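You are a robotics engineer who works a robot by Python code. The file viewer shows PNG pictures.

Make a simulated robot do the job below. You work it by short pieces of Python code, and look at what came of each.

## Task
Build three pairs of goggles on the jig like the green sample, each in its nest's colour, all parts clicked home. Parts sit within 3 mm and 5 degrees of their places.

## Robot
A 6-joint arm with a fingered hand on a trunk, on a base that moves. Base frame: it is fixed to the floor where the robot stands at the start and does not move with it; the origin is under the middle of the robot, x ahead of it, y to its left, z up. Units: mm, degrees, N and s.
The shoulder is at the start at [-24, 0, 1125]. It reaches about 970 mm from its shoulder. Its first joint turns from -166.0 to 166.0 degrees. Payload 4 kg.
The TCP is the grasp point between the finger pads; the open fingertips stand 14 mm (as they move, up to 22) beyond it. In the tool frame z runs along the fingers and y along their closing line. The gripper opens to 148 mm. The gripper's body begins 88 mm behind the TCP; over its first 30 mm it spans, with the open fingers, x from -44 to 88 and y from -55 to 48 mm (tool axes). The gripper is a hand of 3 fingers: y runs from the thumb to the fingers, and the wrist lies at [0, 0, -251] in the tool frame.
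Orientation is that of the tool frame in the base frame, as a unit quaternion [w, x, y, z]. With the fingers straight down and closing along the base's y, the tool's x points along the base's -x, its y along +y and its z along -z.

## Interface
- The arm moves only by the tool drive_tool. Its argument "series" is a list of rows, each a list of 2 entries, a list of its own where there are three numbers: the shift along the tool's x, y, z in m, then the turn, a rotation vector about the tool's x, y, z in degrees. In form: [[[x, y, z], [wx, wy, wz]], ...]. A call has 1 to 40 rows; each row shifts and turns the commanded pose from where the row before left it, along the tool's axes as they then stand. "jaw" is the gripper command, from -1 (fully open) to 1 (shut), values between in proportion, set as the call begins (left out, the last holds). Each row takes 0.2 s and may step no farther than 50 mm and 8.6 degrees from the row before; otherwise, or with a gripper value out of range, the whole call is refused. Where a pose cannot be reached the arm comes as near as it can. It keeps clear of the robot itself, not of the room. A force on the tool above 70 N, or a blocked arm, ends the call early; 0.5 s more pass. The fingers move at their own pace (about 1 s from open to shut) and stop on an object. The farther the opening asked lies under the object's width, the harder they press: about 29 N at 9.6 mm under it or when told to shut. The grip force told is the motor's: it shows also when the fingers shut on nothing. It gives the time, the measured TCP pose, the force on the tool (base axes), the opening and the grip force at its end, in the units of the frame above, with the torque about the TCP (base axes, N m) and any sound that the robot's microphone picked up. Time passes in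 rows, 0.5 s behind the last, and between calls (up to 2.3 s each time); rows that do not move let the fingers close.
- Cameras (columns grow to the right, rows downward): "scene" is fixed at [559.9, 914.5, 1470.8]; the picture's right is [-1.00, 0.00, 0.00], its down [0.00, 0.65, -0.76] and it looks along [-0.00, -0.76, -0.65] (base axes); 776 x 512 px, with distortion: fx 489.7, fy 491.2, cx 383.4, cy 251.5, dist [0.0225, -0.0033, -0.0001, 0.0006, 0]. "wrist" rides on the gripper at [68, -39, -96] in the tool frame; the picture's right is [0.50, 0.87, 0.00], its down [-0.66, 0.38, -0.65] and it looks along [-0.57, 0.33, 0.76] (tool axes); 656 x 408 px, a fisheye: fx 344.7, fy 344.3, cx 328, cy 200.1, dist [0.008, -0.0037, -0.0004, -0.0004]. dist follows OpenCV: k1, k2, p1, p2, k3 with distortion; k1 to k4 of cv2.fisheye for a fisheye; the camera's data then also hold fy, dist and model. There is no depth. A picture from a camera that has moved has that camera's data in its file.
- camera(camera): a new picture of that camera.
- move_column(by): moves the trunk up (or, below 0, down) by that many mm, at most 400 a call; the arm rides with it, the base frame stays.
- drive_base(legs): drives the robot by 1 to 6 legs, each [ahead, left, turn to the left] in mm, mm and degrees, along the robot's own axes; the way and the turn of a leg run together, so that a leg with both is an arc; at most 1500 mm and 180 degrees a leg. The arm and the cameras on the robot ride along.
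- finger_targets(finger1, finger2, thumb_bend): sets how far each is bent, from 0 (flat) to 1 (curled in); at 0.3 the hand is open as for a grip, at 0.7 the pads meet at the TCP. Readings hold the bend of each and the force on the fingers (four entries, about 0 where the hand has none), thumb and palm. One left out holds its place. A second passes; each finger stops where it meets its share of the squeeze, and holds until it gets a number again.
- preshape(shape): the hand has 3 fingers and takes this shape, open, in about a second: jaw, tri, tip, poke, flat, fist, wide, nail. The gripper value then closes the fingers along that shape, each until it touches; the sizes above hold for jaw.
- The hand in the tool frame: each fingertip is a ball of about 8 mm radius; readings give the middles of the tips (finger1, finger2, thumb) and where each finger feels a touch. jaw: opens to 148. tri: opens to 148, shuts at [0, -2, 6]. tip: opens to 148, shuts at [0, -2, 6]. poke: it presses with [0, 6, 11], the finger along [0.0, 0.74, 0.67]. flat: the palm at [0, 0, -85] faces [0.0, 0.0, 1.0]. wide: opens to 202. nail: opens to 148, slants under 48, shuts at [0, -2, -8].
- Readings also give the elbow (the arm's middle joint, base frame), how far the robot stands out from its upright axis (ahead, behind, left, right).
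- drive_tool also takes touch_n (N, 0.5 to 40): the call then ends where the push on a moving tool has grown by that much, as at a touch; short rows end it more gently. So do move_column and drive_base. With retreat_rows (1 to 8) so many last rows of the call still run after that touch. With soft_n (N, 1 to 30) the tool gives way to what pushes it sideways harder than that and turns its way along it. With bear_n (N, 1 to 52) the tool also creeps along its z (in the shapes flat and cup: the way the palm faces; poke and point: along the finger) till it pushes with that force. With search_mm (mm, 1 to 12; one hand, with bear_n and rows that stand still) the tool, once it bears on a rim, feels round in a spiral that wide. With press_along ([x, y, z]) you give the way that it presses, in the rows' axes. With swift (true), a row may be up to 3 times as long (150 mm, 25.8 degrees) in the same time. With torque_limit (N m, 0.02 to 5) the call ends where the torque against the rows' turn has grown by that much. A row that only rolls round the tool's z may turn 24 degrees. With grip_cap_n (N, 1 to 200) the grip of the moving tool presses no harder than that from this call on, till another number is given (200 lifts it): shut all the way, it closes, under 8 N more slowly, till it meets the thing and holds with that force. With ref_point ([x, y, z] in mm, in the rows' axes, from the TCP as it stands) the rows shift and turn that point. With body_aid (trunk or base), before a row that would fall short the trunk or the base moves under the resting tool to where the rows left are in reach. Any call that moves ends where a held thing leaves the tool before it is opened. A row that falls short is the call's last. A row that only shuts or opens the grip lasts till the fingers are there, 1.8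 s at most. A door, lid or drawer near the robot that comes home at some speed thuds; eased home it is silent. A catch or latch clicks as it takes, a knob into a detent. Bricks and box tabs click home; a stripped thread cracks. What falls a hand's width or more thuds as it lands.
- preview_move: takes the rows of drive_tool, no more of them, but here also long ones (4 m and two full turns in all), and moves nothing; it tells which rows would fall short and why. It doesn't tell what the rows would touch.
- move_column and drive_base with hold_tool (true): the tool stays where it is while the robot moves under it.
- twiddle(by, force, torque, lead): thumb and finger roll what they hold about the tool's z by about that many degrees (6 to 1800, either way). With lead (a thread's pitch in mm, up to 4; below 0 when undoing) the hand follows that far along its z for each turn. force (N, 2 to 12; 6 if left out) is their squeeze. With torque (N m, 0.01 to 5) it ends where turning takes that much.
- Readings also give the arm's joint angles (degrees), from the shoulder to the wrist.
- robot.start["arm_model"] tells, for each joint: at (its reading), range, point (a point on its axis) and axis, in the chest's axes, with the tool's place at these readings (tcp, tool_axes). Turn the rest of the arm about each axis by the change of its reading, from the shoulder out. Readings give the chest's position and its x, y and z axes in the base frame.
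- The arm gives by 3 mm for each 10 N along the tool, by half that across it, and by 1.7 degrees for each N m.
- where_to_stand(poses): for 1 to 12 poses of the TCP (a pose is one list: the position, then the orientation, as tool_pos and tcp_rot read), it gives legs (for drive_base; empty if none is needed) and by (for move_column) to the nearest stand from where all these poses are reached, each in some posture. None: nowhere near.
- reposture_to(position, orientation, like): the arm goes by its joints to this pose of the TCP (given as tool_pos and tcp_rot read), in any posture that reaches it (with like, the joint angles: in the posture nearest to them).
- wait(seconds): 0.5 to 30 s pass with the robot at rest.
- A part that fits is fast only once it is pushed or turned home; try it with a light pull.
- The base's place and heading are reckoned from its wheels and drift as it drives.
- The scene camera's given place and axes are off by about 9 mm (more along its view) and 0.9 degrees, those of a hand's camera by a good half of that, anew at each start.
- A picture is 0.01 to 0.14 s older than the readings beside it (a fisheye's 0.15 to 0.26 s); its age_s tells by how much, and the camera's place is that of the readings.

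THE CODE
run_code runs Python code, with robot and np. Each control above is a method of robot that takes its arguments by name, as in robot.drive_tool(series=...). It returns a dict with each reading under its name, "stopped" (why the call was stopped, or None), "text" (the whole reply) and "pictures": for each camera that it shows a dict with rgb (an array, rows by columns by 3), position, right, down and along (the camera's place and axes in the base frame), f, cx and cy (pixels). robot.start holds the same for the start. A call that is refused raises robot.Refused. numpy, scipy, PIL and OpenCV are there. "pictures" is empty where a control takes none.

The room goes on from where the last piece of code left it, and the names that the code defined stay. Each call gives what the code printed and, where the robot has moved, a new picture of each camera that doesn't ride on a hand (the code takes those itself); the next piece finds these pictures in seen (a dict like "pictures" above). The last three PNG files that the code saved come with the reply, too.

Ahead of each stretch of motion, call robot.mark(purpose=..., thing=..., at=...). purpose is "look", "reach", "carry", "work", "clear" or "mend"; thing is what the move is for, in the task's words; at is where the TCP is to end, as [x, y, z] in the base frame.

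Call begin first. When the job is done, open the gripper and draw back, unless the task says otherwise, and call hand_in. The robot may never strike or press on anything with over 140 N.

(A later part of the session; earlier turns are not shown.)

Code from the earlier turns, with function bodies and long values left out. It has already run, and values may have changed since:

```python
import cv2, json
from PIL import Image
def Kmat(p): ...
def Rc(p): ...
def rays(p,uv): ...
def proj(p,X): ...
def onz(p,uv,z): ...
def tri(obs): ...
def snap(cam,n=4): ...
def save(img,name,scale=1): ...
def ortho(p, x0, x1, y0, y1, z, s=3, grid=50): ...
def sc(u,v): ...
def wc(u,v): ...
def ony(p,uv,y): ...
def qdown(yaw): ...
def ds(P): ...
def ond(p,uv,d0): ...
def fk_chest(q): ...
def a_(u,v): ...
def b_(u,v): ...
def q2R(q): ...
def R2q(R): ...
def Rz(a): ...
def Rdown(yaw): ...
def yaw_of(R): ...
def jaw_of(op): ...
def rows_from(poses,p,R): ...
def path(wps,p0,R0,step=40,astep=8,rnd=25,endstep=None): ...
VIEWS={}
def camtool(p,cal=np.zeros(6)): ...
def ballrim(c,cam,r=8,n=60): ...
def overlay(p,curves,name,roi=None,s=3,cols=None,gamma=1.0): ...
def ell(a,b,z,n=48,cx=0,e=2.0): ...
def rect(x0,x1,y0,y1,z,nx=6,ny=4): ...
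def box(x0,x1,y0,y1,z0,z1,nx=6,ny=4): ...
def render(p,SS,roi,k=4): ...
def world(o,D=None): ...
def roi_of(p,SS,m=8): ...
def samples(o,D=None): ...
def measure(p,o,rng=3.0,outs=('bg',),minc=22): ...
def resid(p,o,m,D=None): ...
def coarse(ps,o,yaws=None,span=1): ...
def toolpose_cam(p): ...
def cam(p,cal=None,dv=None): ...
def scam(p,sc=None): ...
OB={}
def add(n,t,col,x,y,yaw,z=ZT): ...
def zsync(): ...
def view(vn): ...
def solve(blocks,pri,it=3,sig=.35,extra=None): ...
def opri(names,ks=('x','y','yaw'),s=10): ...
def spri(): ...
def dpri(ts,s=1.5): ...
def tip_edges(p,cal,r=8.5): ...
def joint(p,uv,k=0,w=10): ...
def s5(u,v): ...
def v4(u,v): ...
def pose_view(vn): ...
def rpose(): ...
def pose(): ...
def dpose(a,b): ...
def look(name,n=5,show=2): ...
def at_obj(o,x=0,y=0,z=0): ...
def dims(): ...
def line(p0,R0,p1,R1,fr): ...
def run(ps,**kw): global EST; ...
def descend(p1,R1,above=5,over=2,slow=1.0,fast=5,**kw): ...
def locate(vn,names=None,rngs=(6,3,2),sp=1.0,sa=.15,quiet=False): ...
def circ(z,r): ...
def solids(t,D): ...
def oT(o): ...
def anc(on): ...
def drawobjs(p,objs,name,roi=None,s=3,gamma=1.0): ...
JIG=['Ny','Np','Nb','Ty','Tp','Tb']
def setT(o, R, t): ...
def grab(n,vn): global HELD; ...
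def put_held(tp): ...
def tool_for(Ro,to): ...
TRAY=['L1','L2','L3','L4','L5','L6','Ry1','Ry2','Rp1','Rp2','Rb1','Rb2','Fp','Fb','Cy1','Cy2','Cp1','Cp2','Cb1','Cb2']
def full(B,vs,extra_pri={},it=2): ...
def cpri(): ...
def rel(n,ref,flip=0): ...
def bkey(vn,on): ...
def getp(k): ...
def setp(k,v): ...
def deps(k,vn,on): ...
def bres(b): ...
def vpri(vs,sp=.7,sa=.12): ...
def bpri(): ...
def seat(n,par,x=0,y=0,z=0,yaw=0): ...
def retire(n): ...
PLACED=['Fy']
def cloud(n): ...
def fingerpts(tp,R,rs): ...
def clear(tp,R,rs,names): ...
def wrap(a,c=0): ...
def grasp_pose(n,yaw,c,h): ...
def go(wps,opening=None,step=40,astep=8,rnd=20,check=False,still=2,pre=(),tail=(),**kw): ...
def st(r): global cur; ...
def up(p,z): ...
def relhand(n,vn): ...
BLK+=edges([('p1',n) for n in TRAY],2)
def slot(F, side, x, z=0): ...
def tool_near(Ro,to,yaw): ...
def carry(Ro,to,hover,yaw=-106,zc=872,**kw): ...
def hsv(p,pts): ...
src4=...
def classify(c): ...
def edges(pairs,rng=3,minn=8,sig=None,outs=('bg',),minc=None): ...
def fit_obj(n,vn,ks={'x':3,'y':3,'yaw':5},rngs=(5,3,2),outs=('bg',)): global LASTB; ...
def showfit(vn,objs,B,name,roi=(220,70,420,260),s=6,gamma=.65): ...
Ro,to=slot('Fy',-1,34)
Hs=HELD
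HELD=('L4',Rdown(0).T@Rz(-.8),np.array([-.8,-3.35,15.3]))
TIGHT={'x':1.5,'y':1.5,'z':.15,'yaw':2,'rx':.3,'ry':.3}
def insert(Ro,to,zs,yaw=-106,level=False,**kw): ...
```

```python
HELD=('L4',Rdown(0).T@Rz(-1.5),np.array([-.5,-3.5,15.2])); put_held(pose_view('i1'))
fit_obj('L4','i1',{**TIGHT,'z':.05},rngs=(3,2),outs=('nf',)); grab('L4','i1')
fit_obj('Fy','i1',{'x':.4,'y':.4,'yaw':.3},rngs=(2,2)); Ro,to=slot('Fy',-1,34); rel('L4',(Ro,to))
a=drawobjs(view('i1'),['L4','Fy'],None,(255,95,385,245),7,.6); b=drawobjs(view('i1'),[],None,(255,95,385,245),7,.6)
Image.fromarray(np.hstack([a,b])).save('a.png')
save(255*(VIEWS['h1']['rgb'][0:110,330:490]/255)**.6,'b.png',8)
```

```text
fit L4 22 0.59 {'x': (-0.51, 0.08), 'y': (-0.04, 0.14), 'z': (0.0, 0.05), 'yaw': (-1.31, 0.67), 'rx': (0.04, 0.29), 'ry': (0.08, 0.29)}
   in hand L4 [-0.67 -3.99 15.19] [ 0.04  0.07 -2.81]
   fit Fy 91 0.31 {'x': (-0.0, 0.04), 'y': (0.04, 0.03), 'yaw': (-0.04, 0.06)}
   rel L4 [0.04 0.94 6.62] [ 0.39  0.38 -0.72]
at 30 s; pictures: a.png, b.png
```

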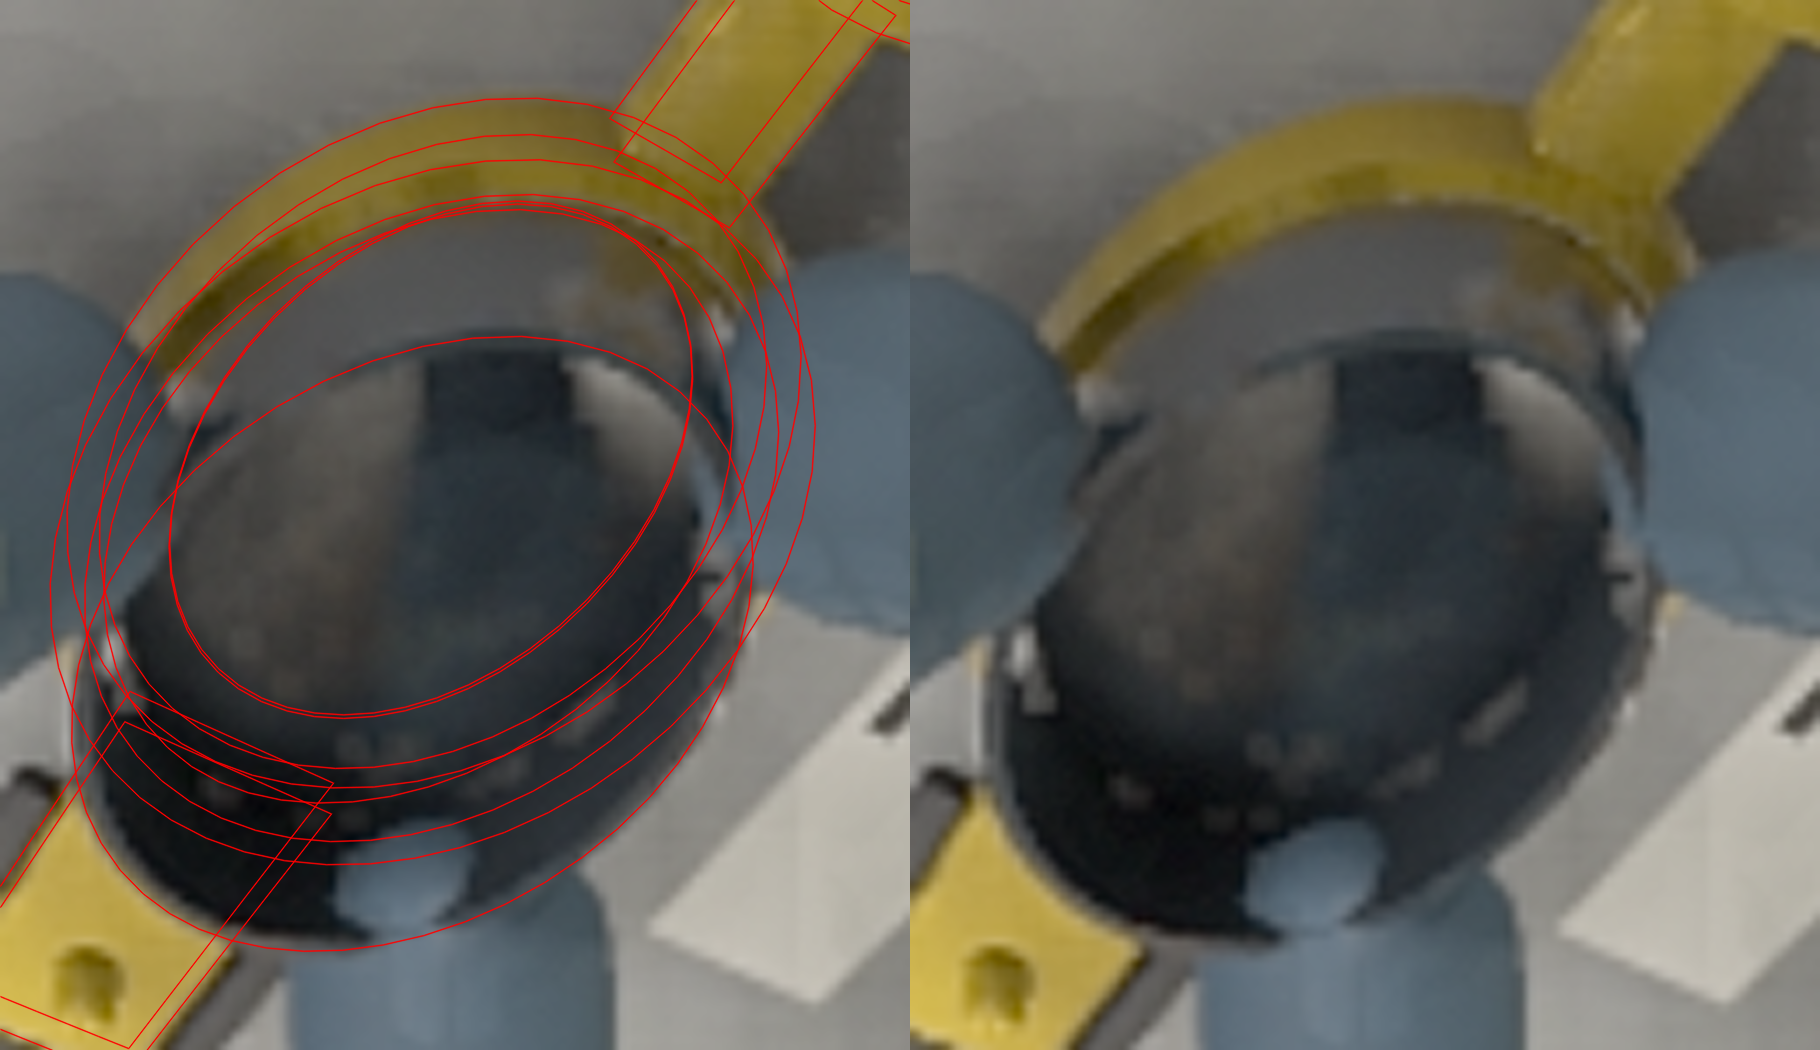

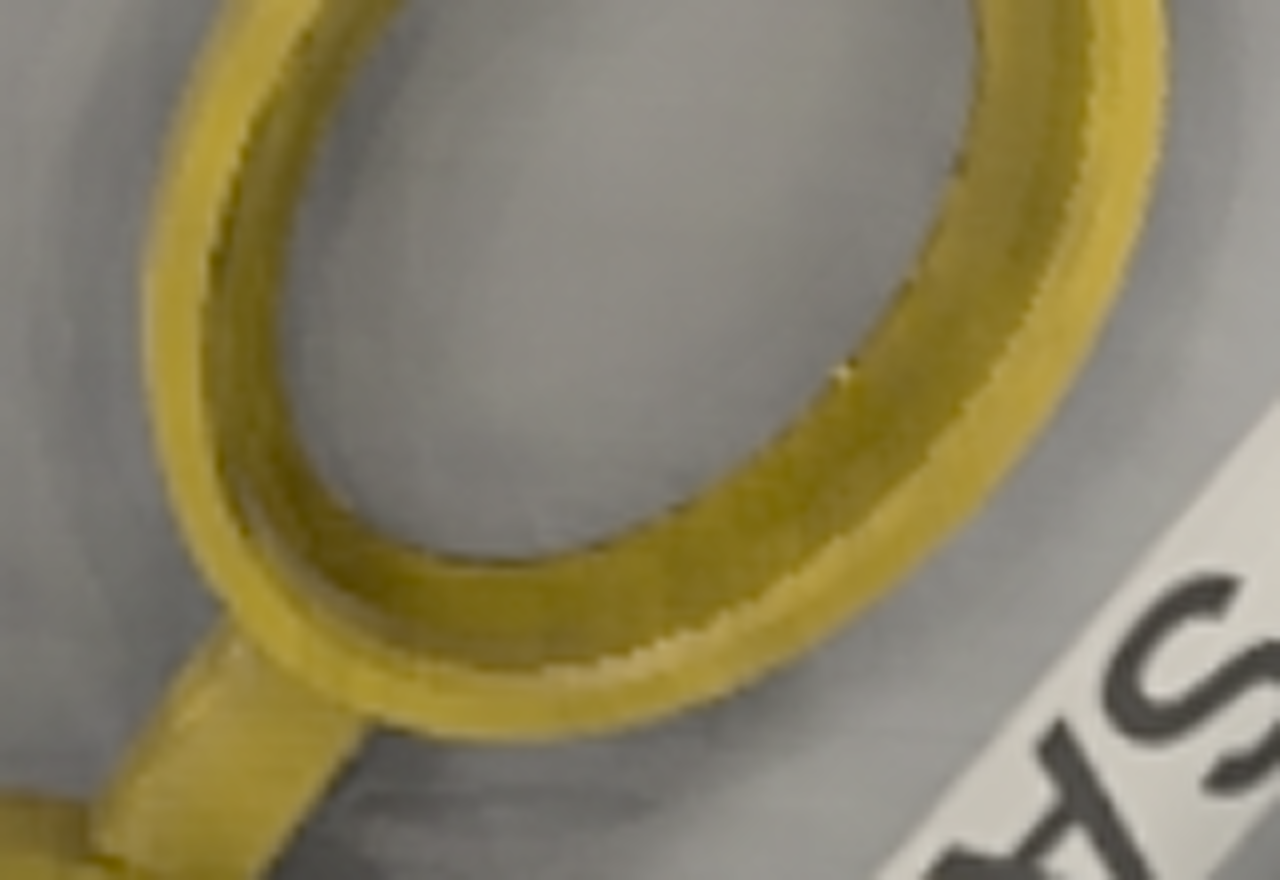

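```python
EST=pose_view('i1'); p0,R0=EST
Ro,to=slot('Fy',-1,34); Rp=Rdown(-106.2); pc=to+Rp[:,1]*2.6
robot.mark(purpose='work',thing='lens',at=list(pc+[0,0,28]))
run([(p0+[0,0,.3],R0),(p0+[0,0,3],R0),(up((p0+pc)/2,p0[2]+9),Rp),(up(pc,p0[2]+13),Rp),(up(pc,p0[2]+13),Rp),(up(pc,p0[2]+13),Rp)],jaw=jaw_of(45))
look('j1',show=0); locate('j1',JIG+PLACED)
setT(OB['L4'],Ro,to+[0,0,3])
fit_obj('L4','j1',{'x':.4,'y':.4,'z':4,'yaw':1,'rx':4,'ry':4},rngs=(8,5,3,2),outs=('nf',)); rel('L4',(Ro,to))
a=drawobjs(view('j1'),['L4'],None,(245,65,395,235),6,.6); b=drawobjs(view('j1'),[],None,(245,65,395,235),6,.6)
Image.fromarray(np.hstack([a,b])).save('a.png')
```

```text
time: 32.2 | tool_pos: [650.2, 447.4, 846.9] | wrist_force: [-1.0, 0.2, 0.1] | opening: 45.0 | finger_force: 0.1 | fingertips: [[26.0, 14.9, 5.5], [-27.5, 15.3, 5.5], [0.1, -30.9, 6.5]] | joint angles: [-44.8, 39.6, 0.0, 101.3, -9.2, 34.0, 51.4]
   EXTRA {'mean force': [0.1, -0.15, -0.38]}
   reading-aim ([0.72, -0.19, 0.77], [0.25, 0.05, 0.35])
   cam-aim ([0.4, -0.51, -0.2], [0.18, 0.1, 0.43])
   locate j1 [('Ny', 19), ('Np', 24), ('Nb', 38), ('Ty', 21), ('Tb', 25), ('Fy', 105)] 0.4 [ 0.66  0.04 -0.84 -0.   -0.06 -0.13] est-aim ([1.05, -0.47, -1.04], [0.18, 0.04, 0.3])
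   fit L4 40 0.6 {'x': (0.18, 0.12), 'y': (0.08, 0.26), 'z': (-0.28, 0.32), 'yaw': (0.51, 0.51), 'rx': (-1.04, 0.8), 'ry': (0.97, 0.89)}
   rel L4 [ 0.13 -0.14  2.72] [-1.04  0.97  0.5 ]
at 32 s; pictures: scene, a.png
```

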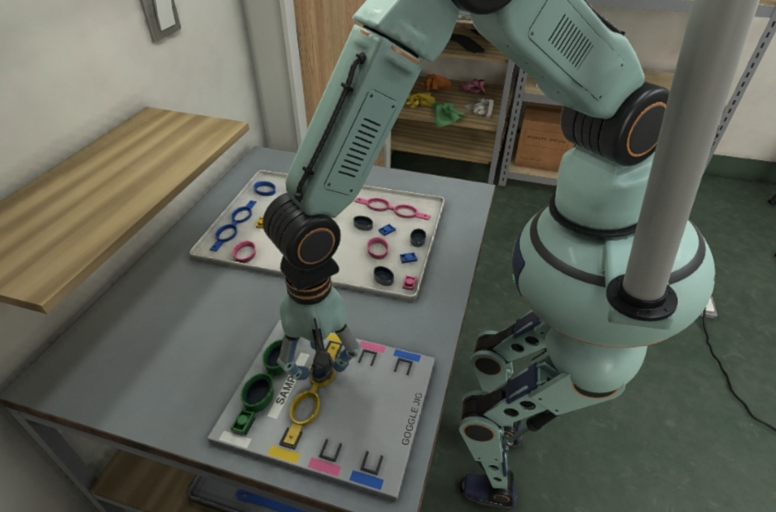

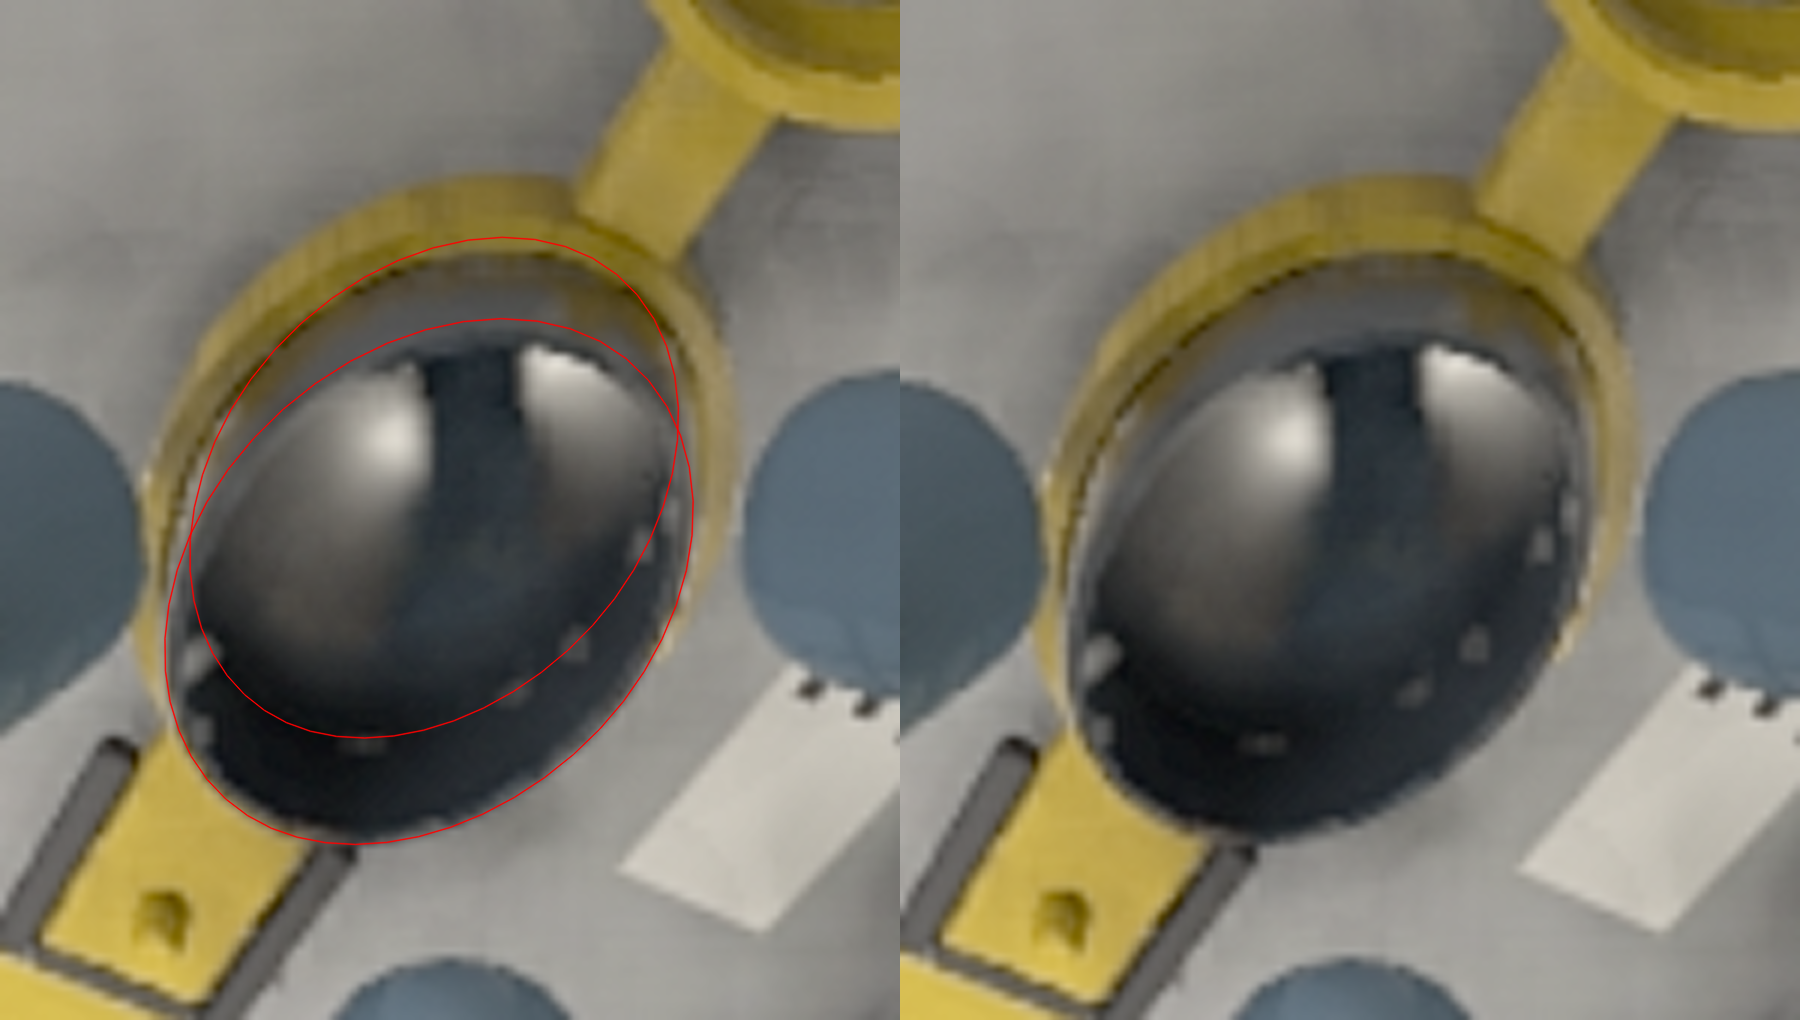

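```python
EST=pose_view('j1'); z0=to[2]+2.7+13.2+13.5; print(EST[0],z0)
run([(up(pc,z),Rp) for z in (z0+3.5,z0+1.5,z0,z0-1.5,z0-3,z0-4.5,z0-6,z0-7.5,z0-9,z0-10.5)],jaw=jaw_of(17),touch_n=15)
print(cur['text'])
look('k1',show=0); locate('k1',JIG+PLACED)
a=drawobjs(view('k1'),['L4'],None,(245,85,395,255),6,.6); b=drawobjs(view('k1'),[],None,(245,85,395,255),6,.6)
Image.fromarray(np.hstack([a,b])).save('a.png')
```

```text
[650.53082428 447.1170001  845.08514954] 840.6845916128439
time: 33.7 | tool_pos: [647.3, 447.6, 842.0] | wrist_force: [-0.3, 0.7, 0.4] | opening: 15.8 | finger_force: 0.0 | fingertips: [[14.1, 7.9, 5.3], [-12.9, 7.4, 6.7], [0.5, -17.2, 5.5]] | joint angles: [-45.1, 40.0, 0.0, 101.4, -10.0, 33.9, 53.0]
   STOPPED stopped in row 6: the held thing left the tool; the commanded pose is now the measured one
   EXTRA {'touch': [None, None, [0.2, -16.5, 14.2]]}
   reading-aim ([-2.18, 0.01, 11.82], [-0.32, 0.05, -0.06])
time: 33.7
tool_pos: [647.3, 447.6, 842.0]
tcp_rot: [0.002, 0.8, 0.6, -0.002]
wrist_force: [-0.3, 0.7, 0.4]
wrist_torque: [-0.01, 0.03, -0.02]
opening: 15.8
finger_force: 0.0
shape: jaw
bend: [0.66, 0.66, 0.66]
finger forces: [0.0, 0.3, 0.1, 0.0, 0.6, 0.1]
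fingertips: [[14.1, 7.9, 5.3], [-12.9, 7.4, 6.7], [0.5, -17.2, 5.5]]
touch: [-, -, [0.2, -16.5, 14.2]]
joint angles: [-45.1, 40.0, 0.0, 101.4, -10.0, 33.9, 53.0]
elbow: [463.6, 321.6, 1360.7]
joints allow a turn about the tool's z of: [120.0, -220.0]
trunk travel left (down, up): [-275.0, 42.0]
robot x, y, heading: [221.0, 197.7, -16.7]
stands out: [397.0, 278.0, 459.0, 260.0]
chest position: [167.9, 211.7, 1129.3]
chest axes: [[0.9499, -0.2831, -0.1322], [0.2856, 0.9583, 0.0], [0.1267, -0.0378, 0.9912]]
stopped in row 6: the held thing left the tool; the commanded pose is now the measured one
   cam-aim ([0.64, -1.17, -0.22], [0.02, 0.02, 0.04])
   locate k1 [('Np', 38), ('Nb', 38), ('Ty', 17), ('Tb', 25), ('Fy', 107)] 0.48 [ 0.46  1.25 -0.63 -0.03 -0.12  0.09] est-aim ([1.1, 0.07, -0.85], [-0.02, -0.11, 0.13])
at 34 s; pictures: scene, a.png
```

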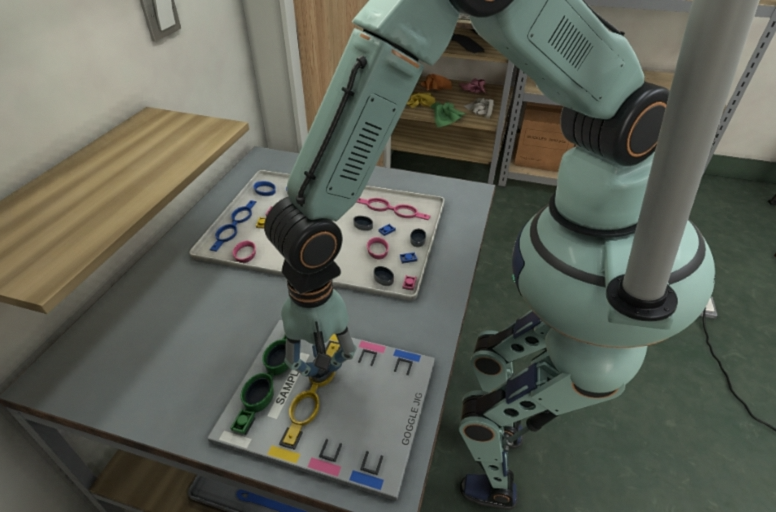

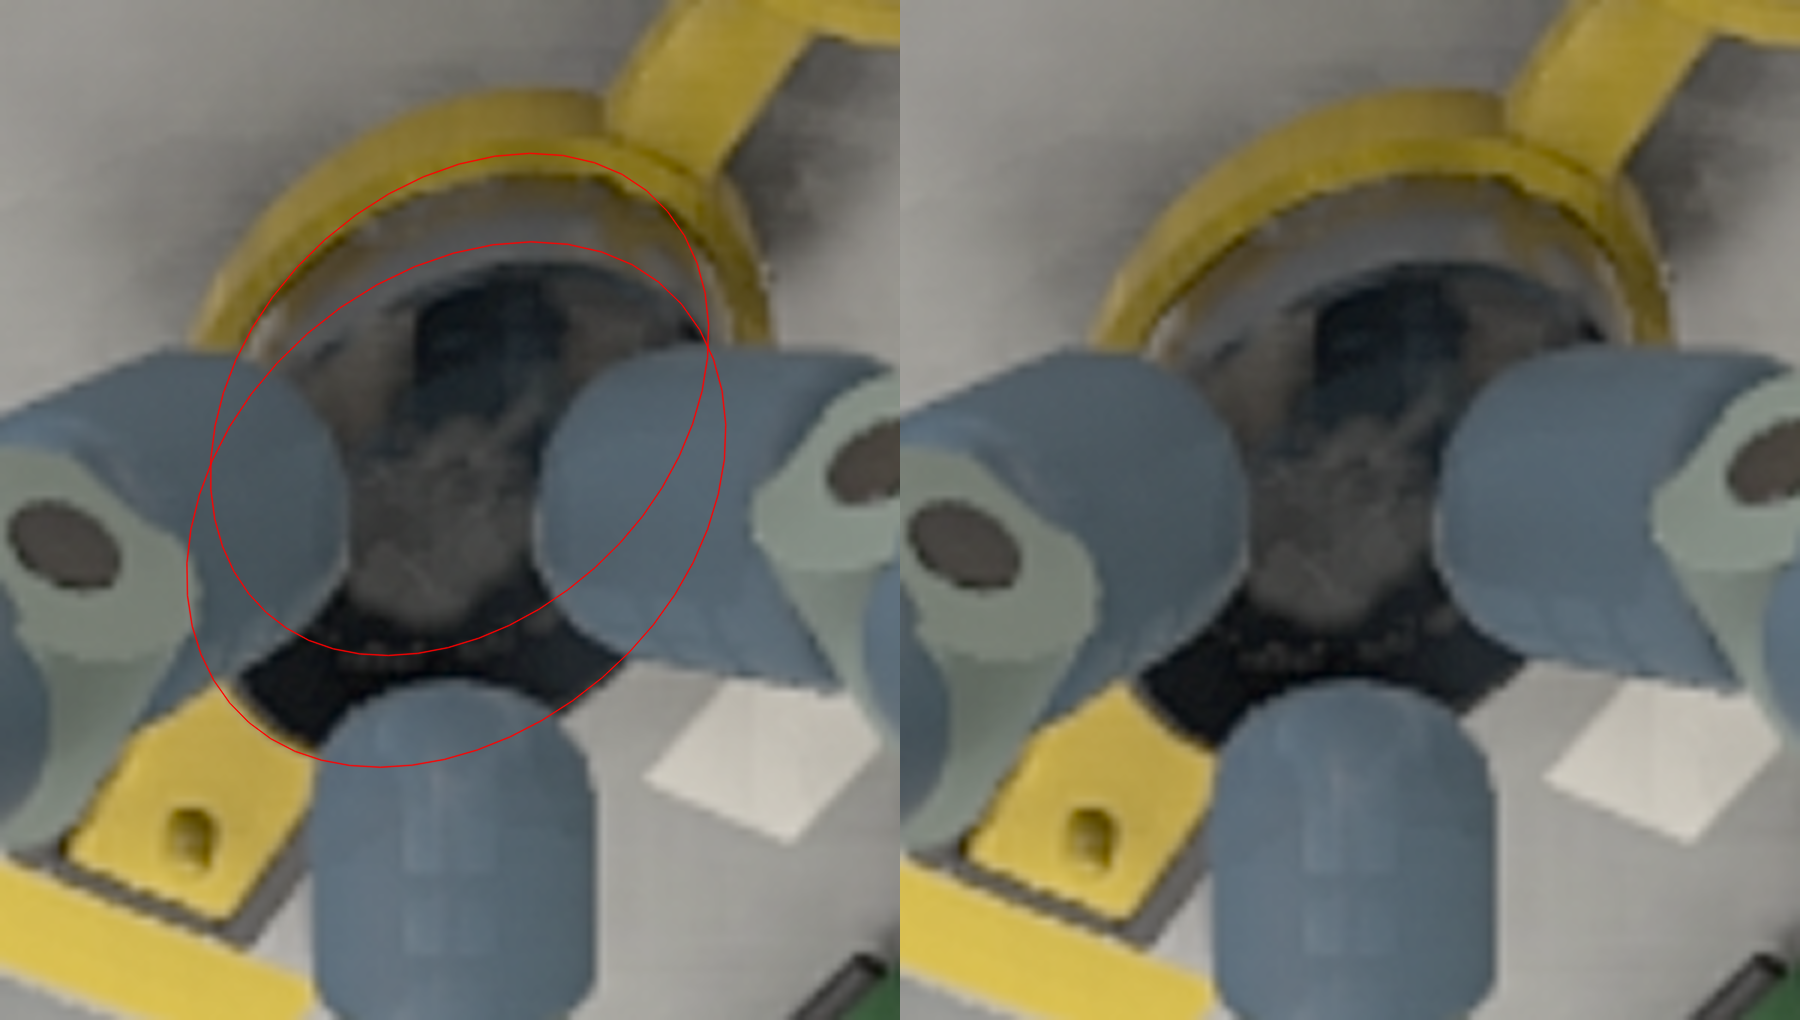

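```python
EST=pose_view('k1')
r=robot.drive_tool(series=[[[0,0,0],[0,0,0]]]*4,bear_n=15); st(r); EST=rpose(); print(r['text'])
look('k2',show=0); locate('k2',JIG+PLACED)
a=drawobjs(view('k2'),['L4'],None,(245,85,395,255),6,.6); b=drawobjs(view('k2'),[],None,(245,85,395,255),6,.6)
Image.fromarray(np.hstack([a,b])).save('a.png'); print(pose_view('k2')[0])
```

```text
time: 34.9 | tool_pos: [646.3, 448.1, 839.0] | wrist_force: [-2.2, 0.3, 13.1] | opening: 17.7 | finger_force: 0.1 | fingertips: [[13.1, 7.7, 4.9], [-12.9, 6.7, 4.4], [-0.2, -15.4, 4.6]] | joint angles: [-45.2, 40.4, 0.0, 101.3, -10.0, 33.6, 53.0]
   EXTRA {'mean force': [-1.83, 0.18, 10.0], 'touch': [[13.5, 13.7, 11.5], [-12.7, 12.2, 12.5], [0.2, -15.2, 11.9]], 'heard': 'snap'}
time: 34.9
tool_pos: [646.3, 448.1, 839.0]
tcp_rot: [0.001, 0.8, 0.6, -0.002]
wrist_force: [-2.2, 0.3, 13.1]
mean force: [-1.83, 0.18, 10.0]
wrist_torque: [-0.02, 0.04, -0.02]
opening: 17.7
finger_force: 0.1
shape: jaw
bend: [0.66, 0.67, 0.65]
finger forces: [2.0, 4.2, 0.0, 0.0, 8.1, 0.0]
fingertips: [[13.1, 7.7, 4.9], [-12.9, 6.7, 4.4], [-0.2, -15.4, 4.6]]
touch: [[13.5, 13.7, 11.5], [-12.7, 12.2, 12.5], [0.2, -15.2, 11.9]]
joint angles: [-45.2, 40.4, 0.0, 101.3, -10.0, 33.6, 53.0]
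elbow: [467.6, 317.9, 1355.3]
joints allow a turn about the tool's z of: [120.0, -220.0]
trunk travel left (down, up): [-275.0, 42.0]
robot x, y, heading: [220.9, 197.7, -16.7]
stands out: [396.0, 278.0, 459.0, 260.0]
chest position: [166.0, 211.1, 1129.9]
chest axes: [[0.9501, -0.283, -0.1315], [0.2855, 0.9584, 0.0006], [0.1258, -0.0382, 0.9913]]
heard: snap
   cam-aim ([1.27, -0.85, 0.67], [-0.08, 0.03, -0.13])
   locate k2 [('Np', 33), ('Nb', 38), ('Ty', 19), ('Tb', 25), ('Fy', 100)] 0.46 [-0.61  0.96 -1.14 -0.04 -0.19  0.22] est-aim ([0.66, 0.11, -0.47], [-0.12, -0.16, 0.09])
[646.96053111 448.21232231 838.53486772]
at 35 s; pictures: scene, a.png
```

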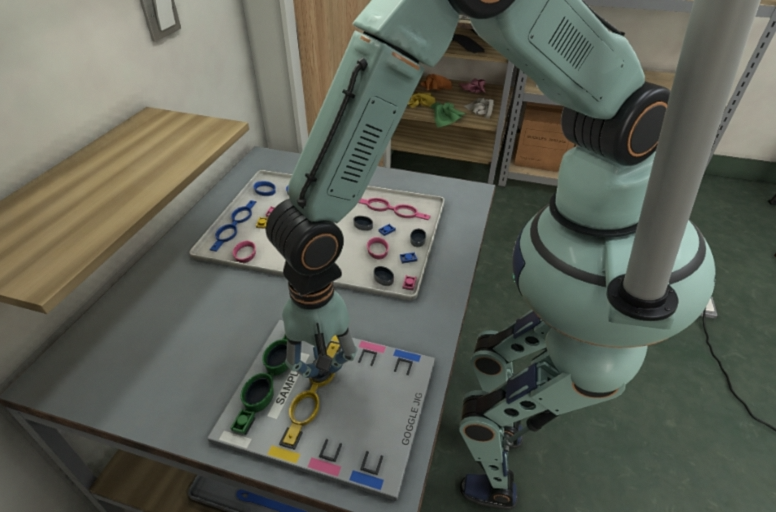

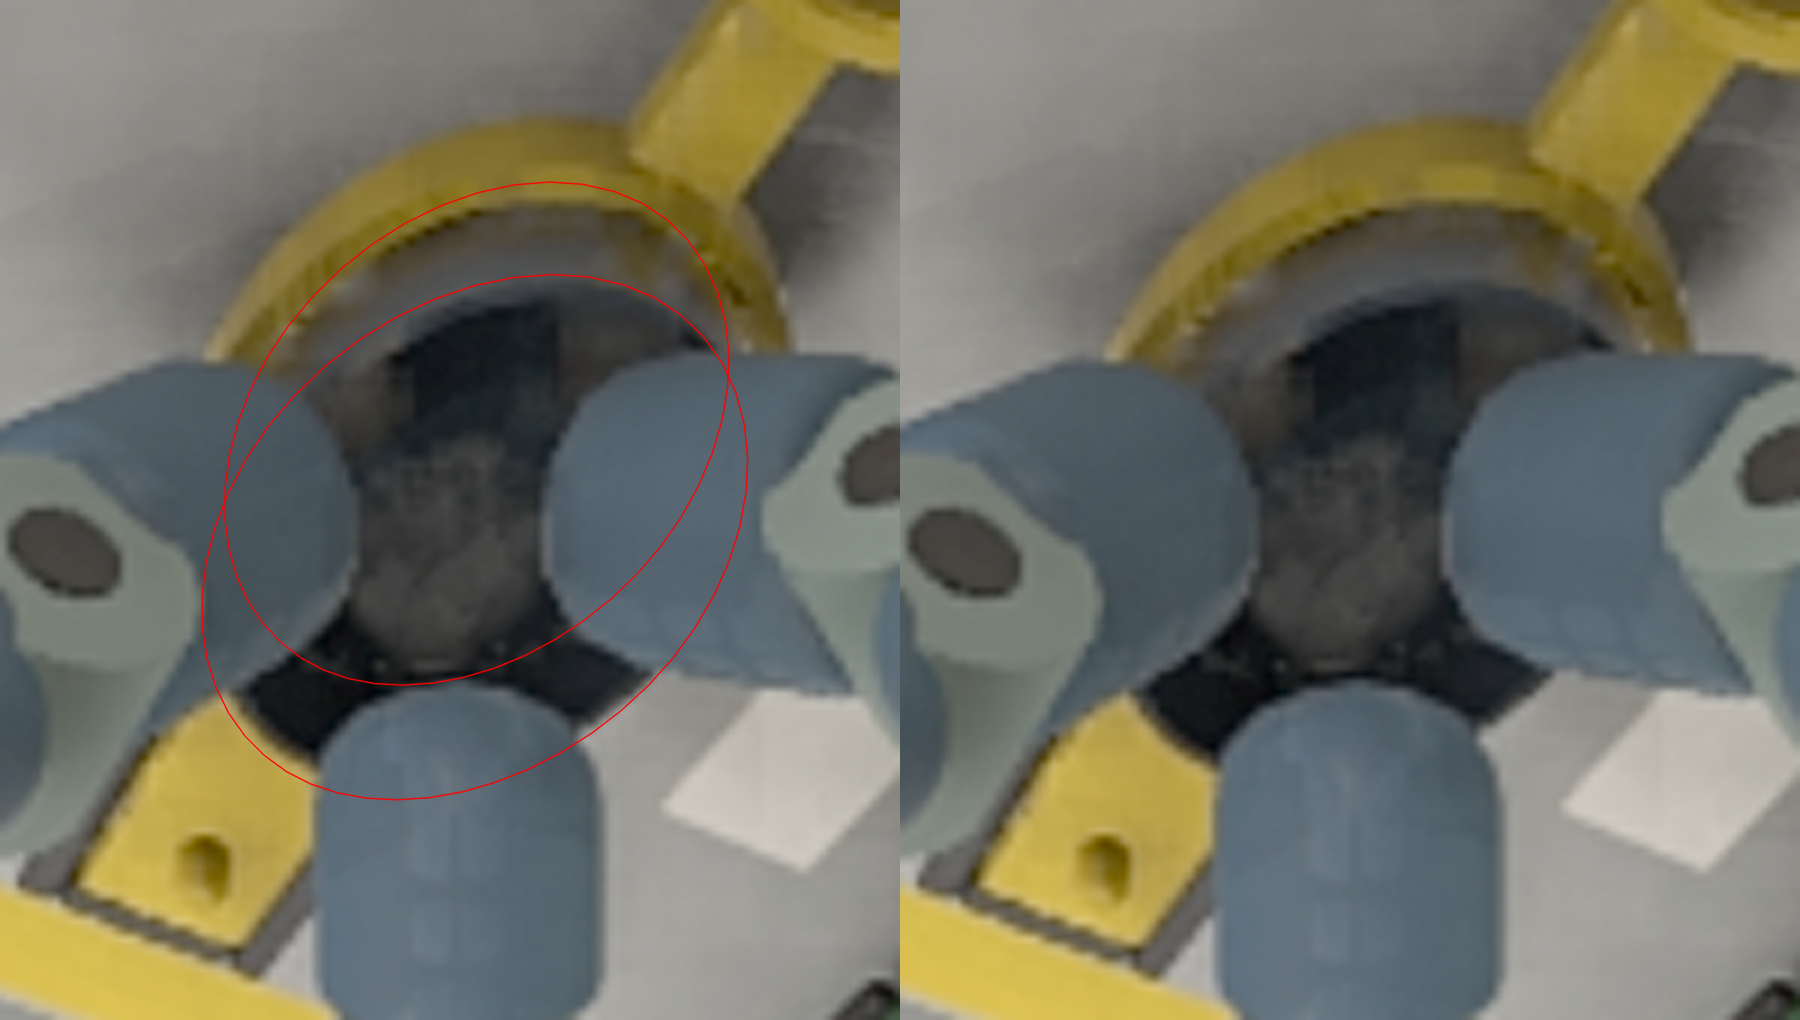

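```python
def cmd_est():
    r=robot.preview_move(series=[[[0,0,0],[0,0,0]]]); k=[k for k in r if k.startswith('fingertips')][0]
    R=q2R(cur['tcp_rot']); return (np.array(r[k],float)-np.array(cur['fingertips'])@R.T).mean(0)
print('cmd',cmd_est(),'reading',rpose()[0],'vision',pose_view('k2')[0])
seat('L4','Fy',-34,0,1.4,0); PLACED.append('L4')
EST=pose_view('k2'); EST=(EST[0]+[2.5,0,-3],EST[1])
def approach(tp,R,hov,opening,zc=875,pre=(3,10),via=None,**kw):
    p0,R0=EST
    wps=[(up(p0,max(zc,p0[2]+pre[-1]+8)),R0)]+(via or [])+[(up(tp,zc-8),R),(tp+[0,0,hov+5],R)]
    return go(wps,opening=opening,pre=pre,tail=(-4,-5),**kw)
tp,R=grasp_pose('L3',wrap(OB['L3']['yaw'],-106),2.7,11.7)
robot.mark(purpose='reach',thing='lens',at=list(tp))
approach(tp,R,9,50)
look('p3'); locate('p3',TRAY); relhand('L3','p3')
print('cmd',cmd_est(),'reading',rpose()[0],'vision',pose_view('p3')[0])
```

```text
cmd [647.66259969 447.59186604 833.63302033] reading [646.3 448.1 839. ] vision [646.96053111 448.21232231 838.53486772]
time: 38.8 | tool_pos: [598.7, 63.6, 829.2] | wrist_force: [0.2, 0.2, -0.2] | opening: 50.9 | finger_force: 0.0 | fingertips: [[29.7, 15.5, 5.9], [-29.6, 15.9, 5.8], [0.7, -33.9, 5.1]] | joint angles: [2.5, 32.2, 0.0, 119.7, 1.4, 20.7, -78.7]
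   EXTRA {'mean force': [0.17, -0.27, -0.4]}
   reading-aim ([-2.24, 0.51, -0.5], [0.22, -0.06, -0.37])
   cam-aim ([-3.18, 0.95, -1.8], [0.16, 0.15, -0.38])
   locate p3 [('L2', 26), ('L3', 49), ('L5', 26), ('Ry1', 79), ('Ry2', 75), ('Rp1', 90), ('Rp2', 36), ('Rb1', 26), ('Rb2', 42), ('Fp', 121), ('Fb', 50), ('Cy1', 31), ('Cp1', 15), ('Cb1', 8)] 0.4 [ 2.31 -0.02 -1.35  0.09 -0.08 -0.03] est-aim ([-0.87, 0.94, -3.16], [0.26, 0.07, -0.41])
   obj in tool L3 [-1.33 -3.11 23.53] 0.41
cmd [598.65959597  63.21288805 827.6028681 ] reading [598.7  63.6 829.2] vision [600.07108844  64.02500514 826.54085597]
at 39 s; pictures: scene, p3.png
```

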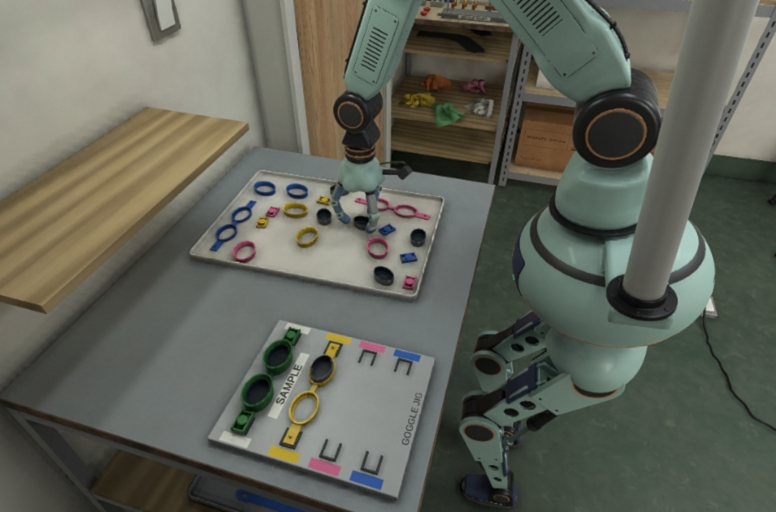

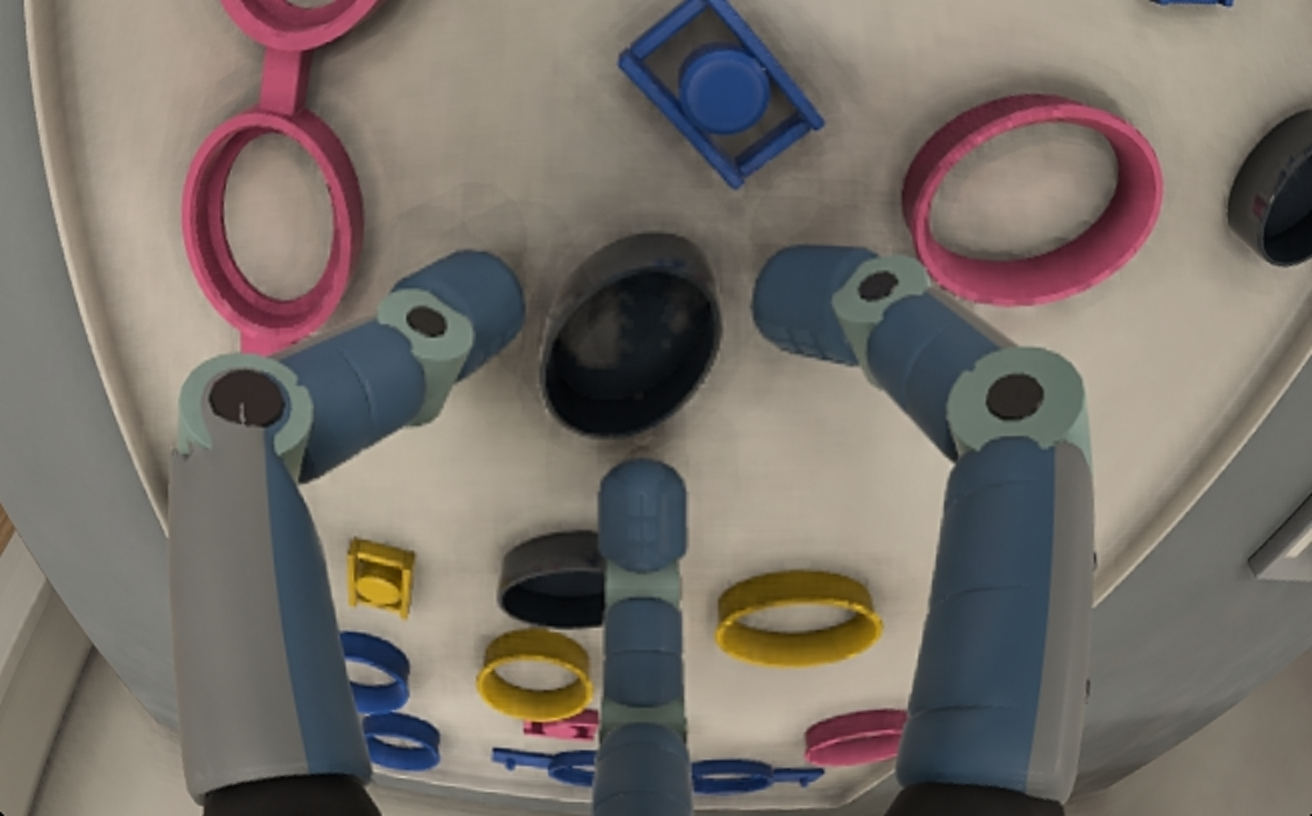

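```python
BLK+=edges([('p3',n) for n in TRAY],2)
OFF=np.array([1.2,.6,-1.1])
def fix_from_cmd():
    global EST
    EST=(cmd_est()+OFF,EST[1])
def close_on(n,vn,tp,R,cap=12,fr=(.7,1)):
    global EST
    run(line(*EST,tp,R,fr))
    run([EST,EST],jaw=1,grip_cap_n=cap)
    look(vn,show=0); locate(vn,[m for m in TRAY if m!=n]); retire(n)
    fit_obj(n,vn,outs=('nf',) if OB[n]['t']=='lens' else ('bg',)); grab(n,vn); EST=pose_view(vn)
EST=pose_view('p3'); fit_obj('L3','p3')
tp,R=grasp_pose('L3',wrap(OB['L3']['yaw'],-106),2.7,11.7)
close_on('L3','p4',tp,R)
showfit('p4',['L3'],LASTB,'a.png')
```

```text
fit L3 50 0.45 {'x': (-0.21, 0.06), 'y': (-0.12, 0.05), 'yaw': (0.39, 0.41)}
time: 39.6 | tool_pos: [598.2, 64.0, 821.9] | wrist_force: [0.2, -0.3, 0.3] | opening: 50.9 | finger_force: 0.1 | fingertips: [[29.7, 15.5, 5.9], [-29.6, 15.9, 5.8], [0.7, -33.9, 5.1]] | joint angles: [2.4, 33.1, 0.0, 119.6, 0.0, 19.6, -78.2]
   reading-aim ([-2.52, 1.03, 1.2], [-0.33, 0.09, 0.07])
time: 41.3 | tool_pos: [598.2, 64.0, 821.9] | wrist_force: [-0.5, 0.4, 0.6] | opening: 36.3 | finger_force: 12.4 | fingertips: [[21.4, 12.1, 5.6], [-20.6, 12.3, 5.7], [-0.2, -25.1, 4.8]] | joint angles: [2.4, 33.1, 0.0, 119.6, 0.0, 19.6, -78.1]
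   EXTRA {'mean force': [-0.11, -0.05, 0.12], 'touch': [[18.3, 8.4, 5.4], [-17.7, 7.8, 4.5], [-0.2, -20.2, 5.1]]}
   reading-aim ([-2.52, 1.03, 1.2], [-0.33, 0.09, 0.07])
   cam-aim ([-1.85, -0.5, 0.05], [-0.33, 0.04, 0.16])
   locate p4 [('L2', 20), ('L5', 27), ('L6', 16), ('Ry1', 82), ('Ry2', 73), ('Rp1', 96), ('Rp2', 30), ('Rb1', 16), ('Rb2', 34), ('Fp', 117), ('Fb', 39), ('Cy1', 21), ('Cp1', 19), ('Cb1', 11)] 0.4 [ 0.75  0.11 -1.01  0.06  0.   -0.12] est-aim ([-1.1, -0.39, -0.96], [-0.27, 0.04, 0.04])
   fit L3 35 0.53 {'x': (0.58, 0.07), 'y': (-1.38, 0.05), 'yaw': (0.22, 0.54)}
   in hand L3 [-1.92 -2.61 16.76] [0.26 0.1  0.18]
at 41 s; pictures: scene, a.png
```

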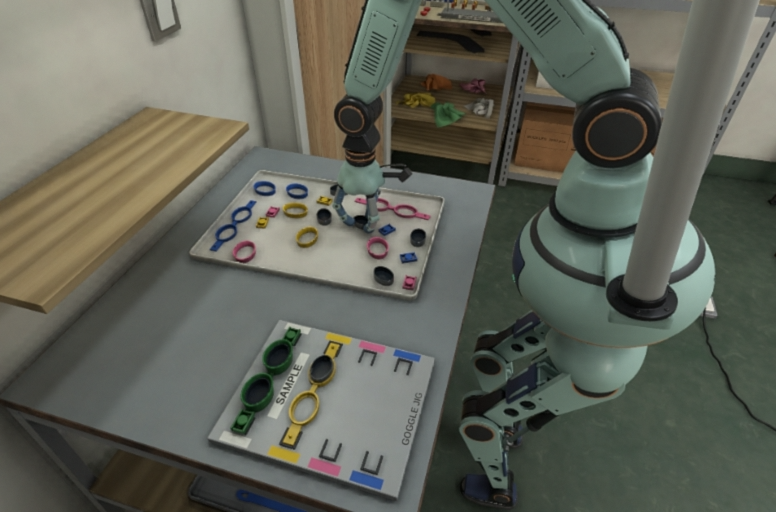

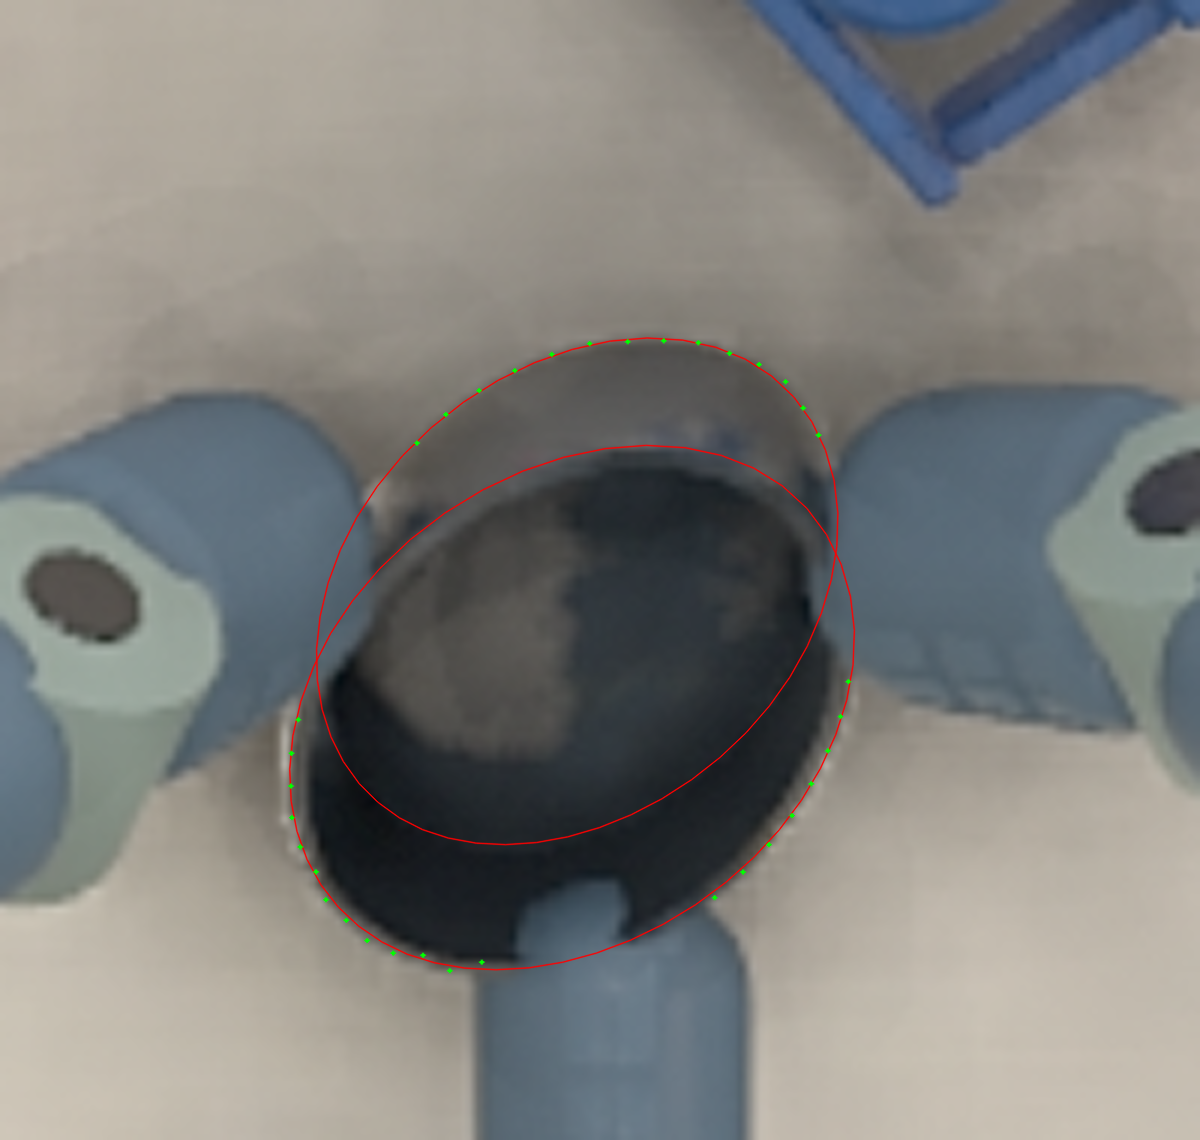

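```python
def hover_fit(n,vn,F,side,x,outs=('nf',),ks=None,roi=(220,70,420,260)):
    global EST,Ro,to
    look(vn,show=0); locate(vn,JIG+[m for m in PLACED if OB[m]['t']=='frame'])
    fit_obj(F,vn,{'x':.3,'y':.3,'yaw':.2},rngs=(2,2))
    put_held(pose_view(vn)); fit_obj(n,vn,ks or TIGHT,rngs=(4,3,2),outs=outs); grab(n,vn)
    Ro,to=slot(F,side,x); rel(n,(Ro,to)); EST=pose_view(vn)
    showfit(vn,[n,F],LASTB,'a.png',roi=roi)
Ro,to=slot('Fy',1,34)
robot.mark(purpose='carry',thing='lens',at=list(tool_near(Ro,to,-106)[0]))
carry(Ro,to,13)
hover_fit('L3','h2','Fy',1,34)
```

```text
time: 45.4 | tool_pos: [666.2, 513.6, 844.1] | wrist_force: [0.1, -0.6, -0.2] | opening: 35.8 | finger_force: 12.1 | fingertips: [[21.6, 10.3, 4.5], [-22.2, 12.1, 4.4], [-0.4, -24.0, 5.8]] | joint angles: [-49.8, 45.7, 0.0, 89.2, -8.3, 40.7, 55.9]
   EXTRA {'mean force': [0.1, -0.11, 0.39], 'touch': [[17.8, 7.0, 4.9], [-19.5, 6.9, 4.8], [-0.6, -19.3, 6.4]]}
   reading-aim ([-3.24, -1.01, 3.07], [0.33, 0.09, 0.18])
   cam-aim ([-1.77, -0.89, 2.02], [0.21, 0.07, 0.1])
   locate h2 [('Ny', 48), ('Np', 31), ('Nb', 36), ('Ty', 38), ('Tb', 24), ('Fy', 40)] 0.49 [-0.66 -0.16 -1.13  0.05 -0.08  0.04] est-aim ([-2.43, -1.05, 0.89], [0.27, -0.01, 0.13])
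   fit Fy 43 0.71 {'x': (0.74, 0.09), 'y': (-0.41, 0.06), 'yaw': (0.07, 0.06)}
   fit L3 36 0.75 {'x': (-0.64, 0.07), 'y': (0.34, 0.13), 'z': (-0.03, 0.13), 'yaw': (0.04, 0.62), 'rx': (0.13, 0.29), 'ry': (0.26, 0.26)}
   in hand L3 [-1.78 -3.32 16.79] [0.38 0.36 0.22]
   rel L3 [-2.23  3.13 13.86] [0.06 0.52 0.1 ]
at 45 s; pictures: scene, a.png
```

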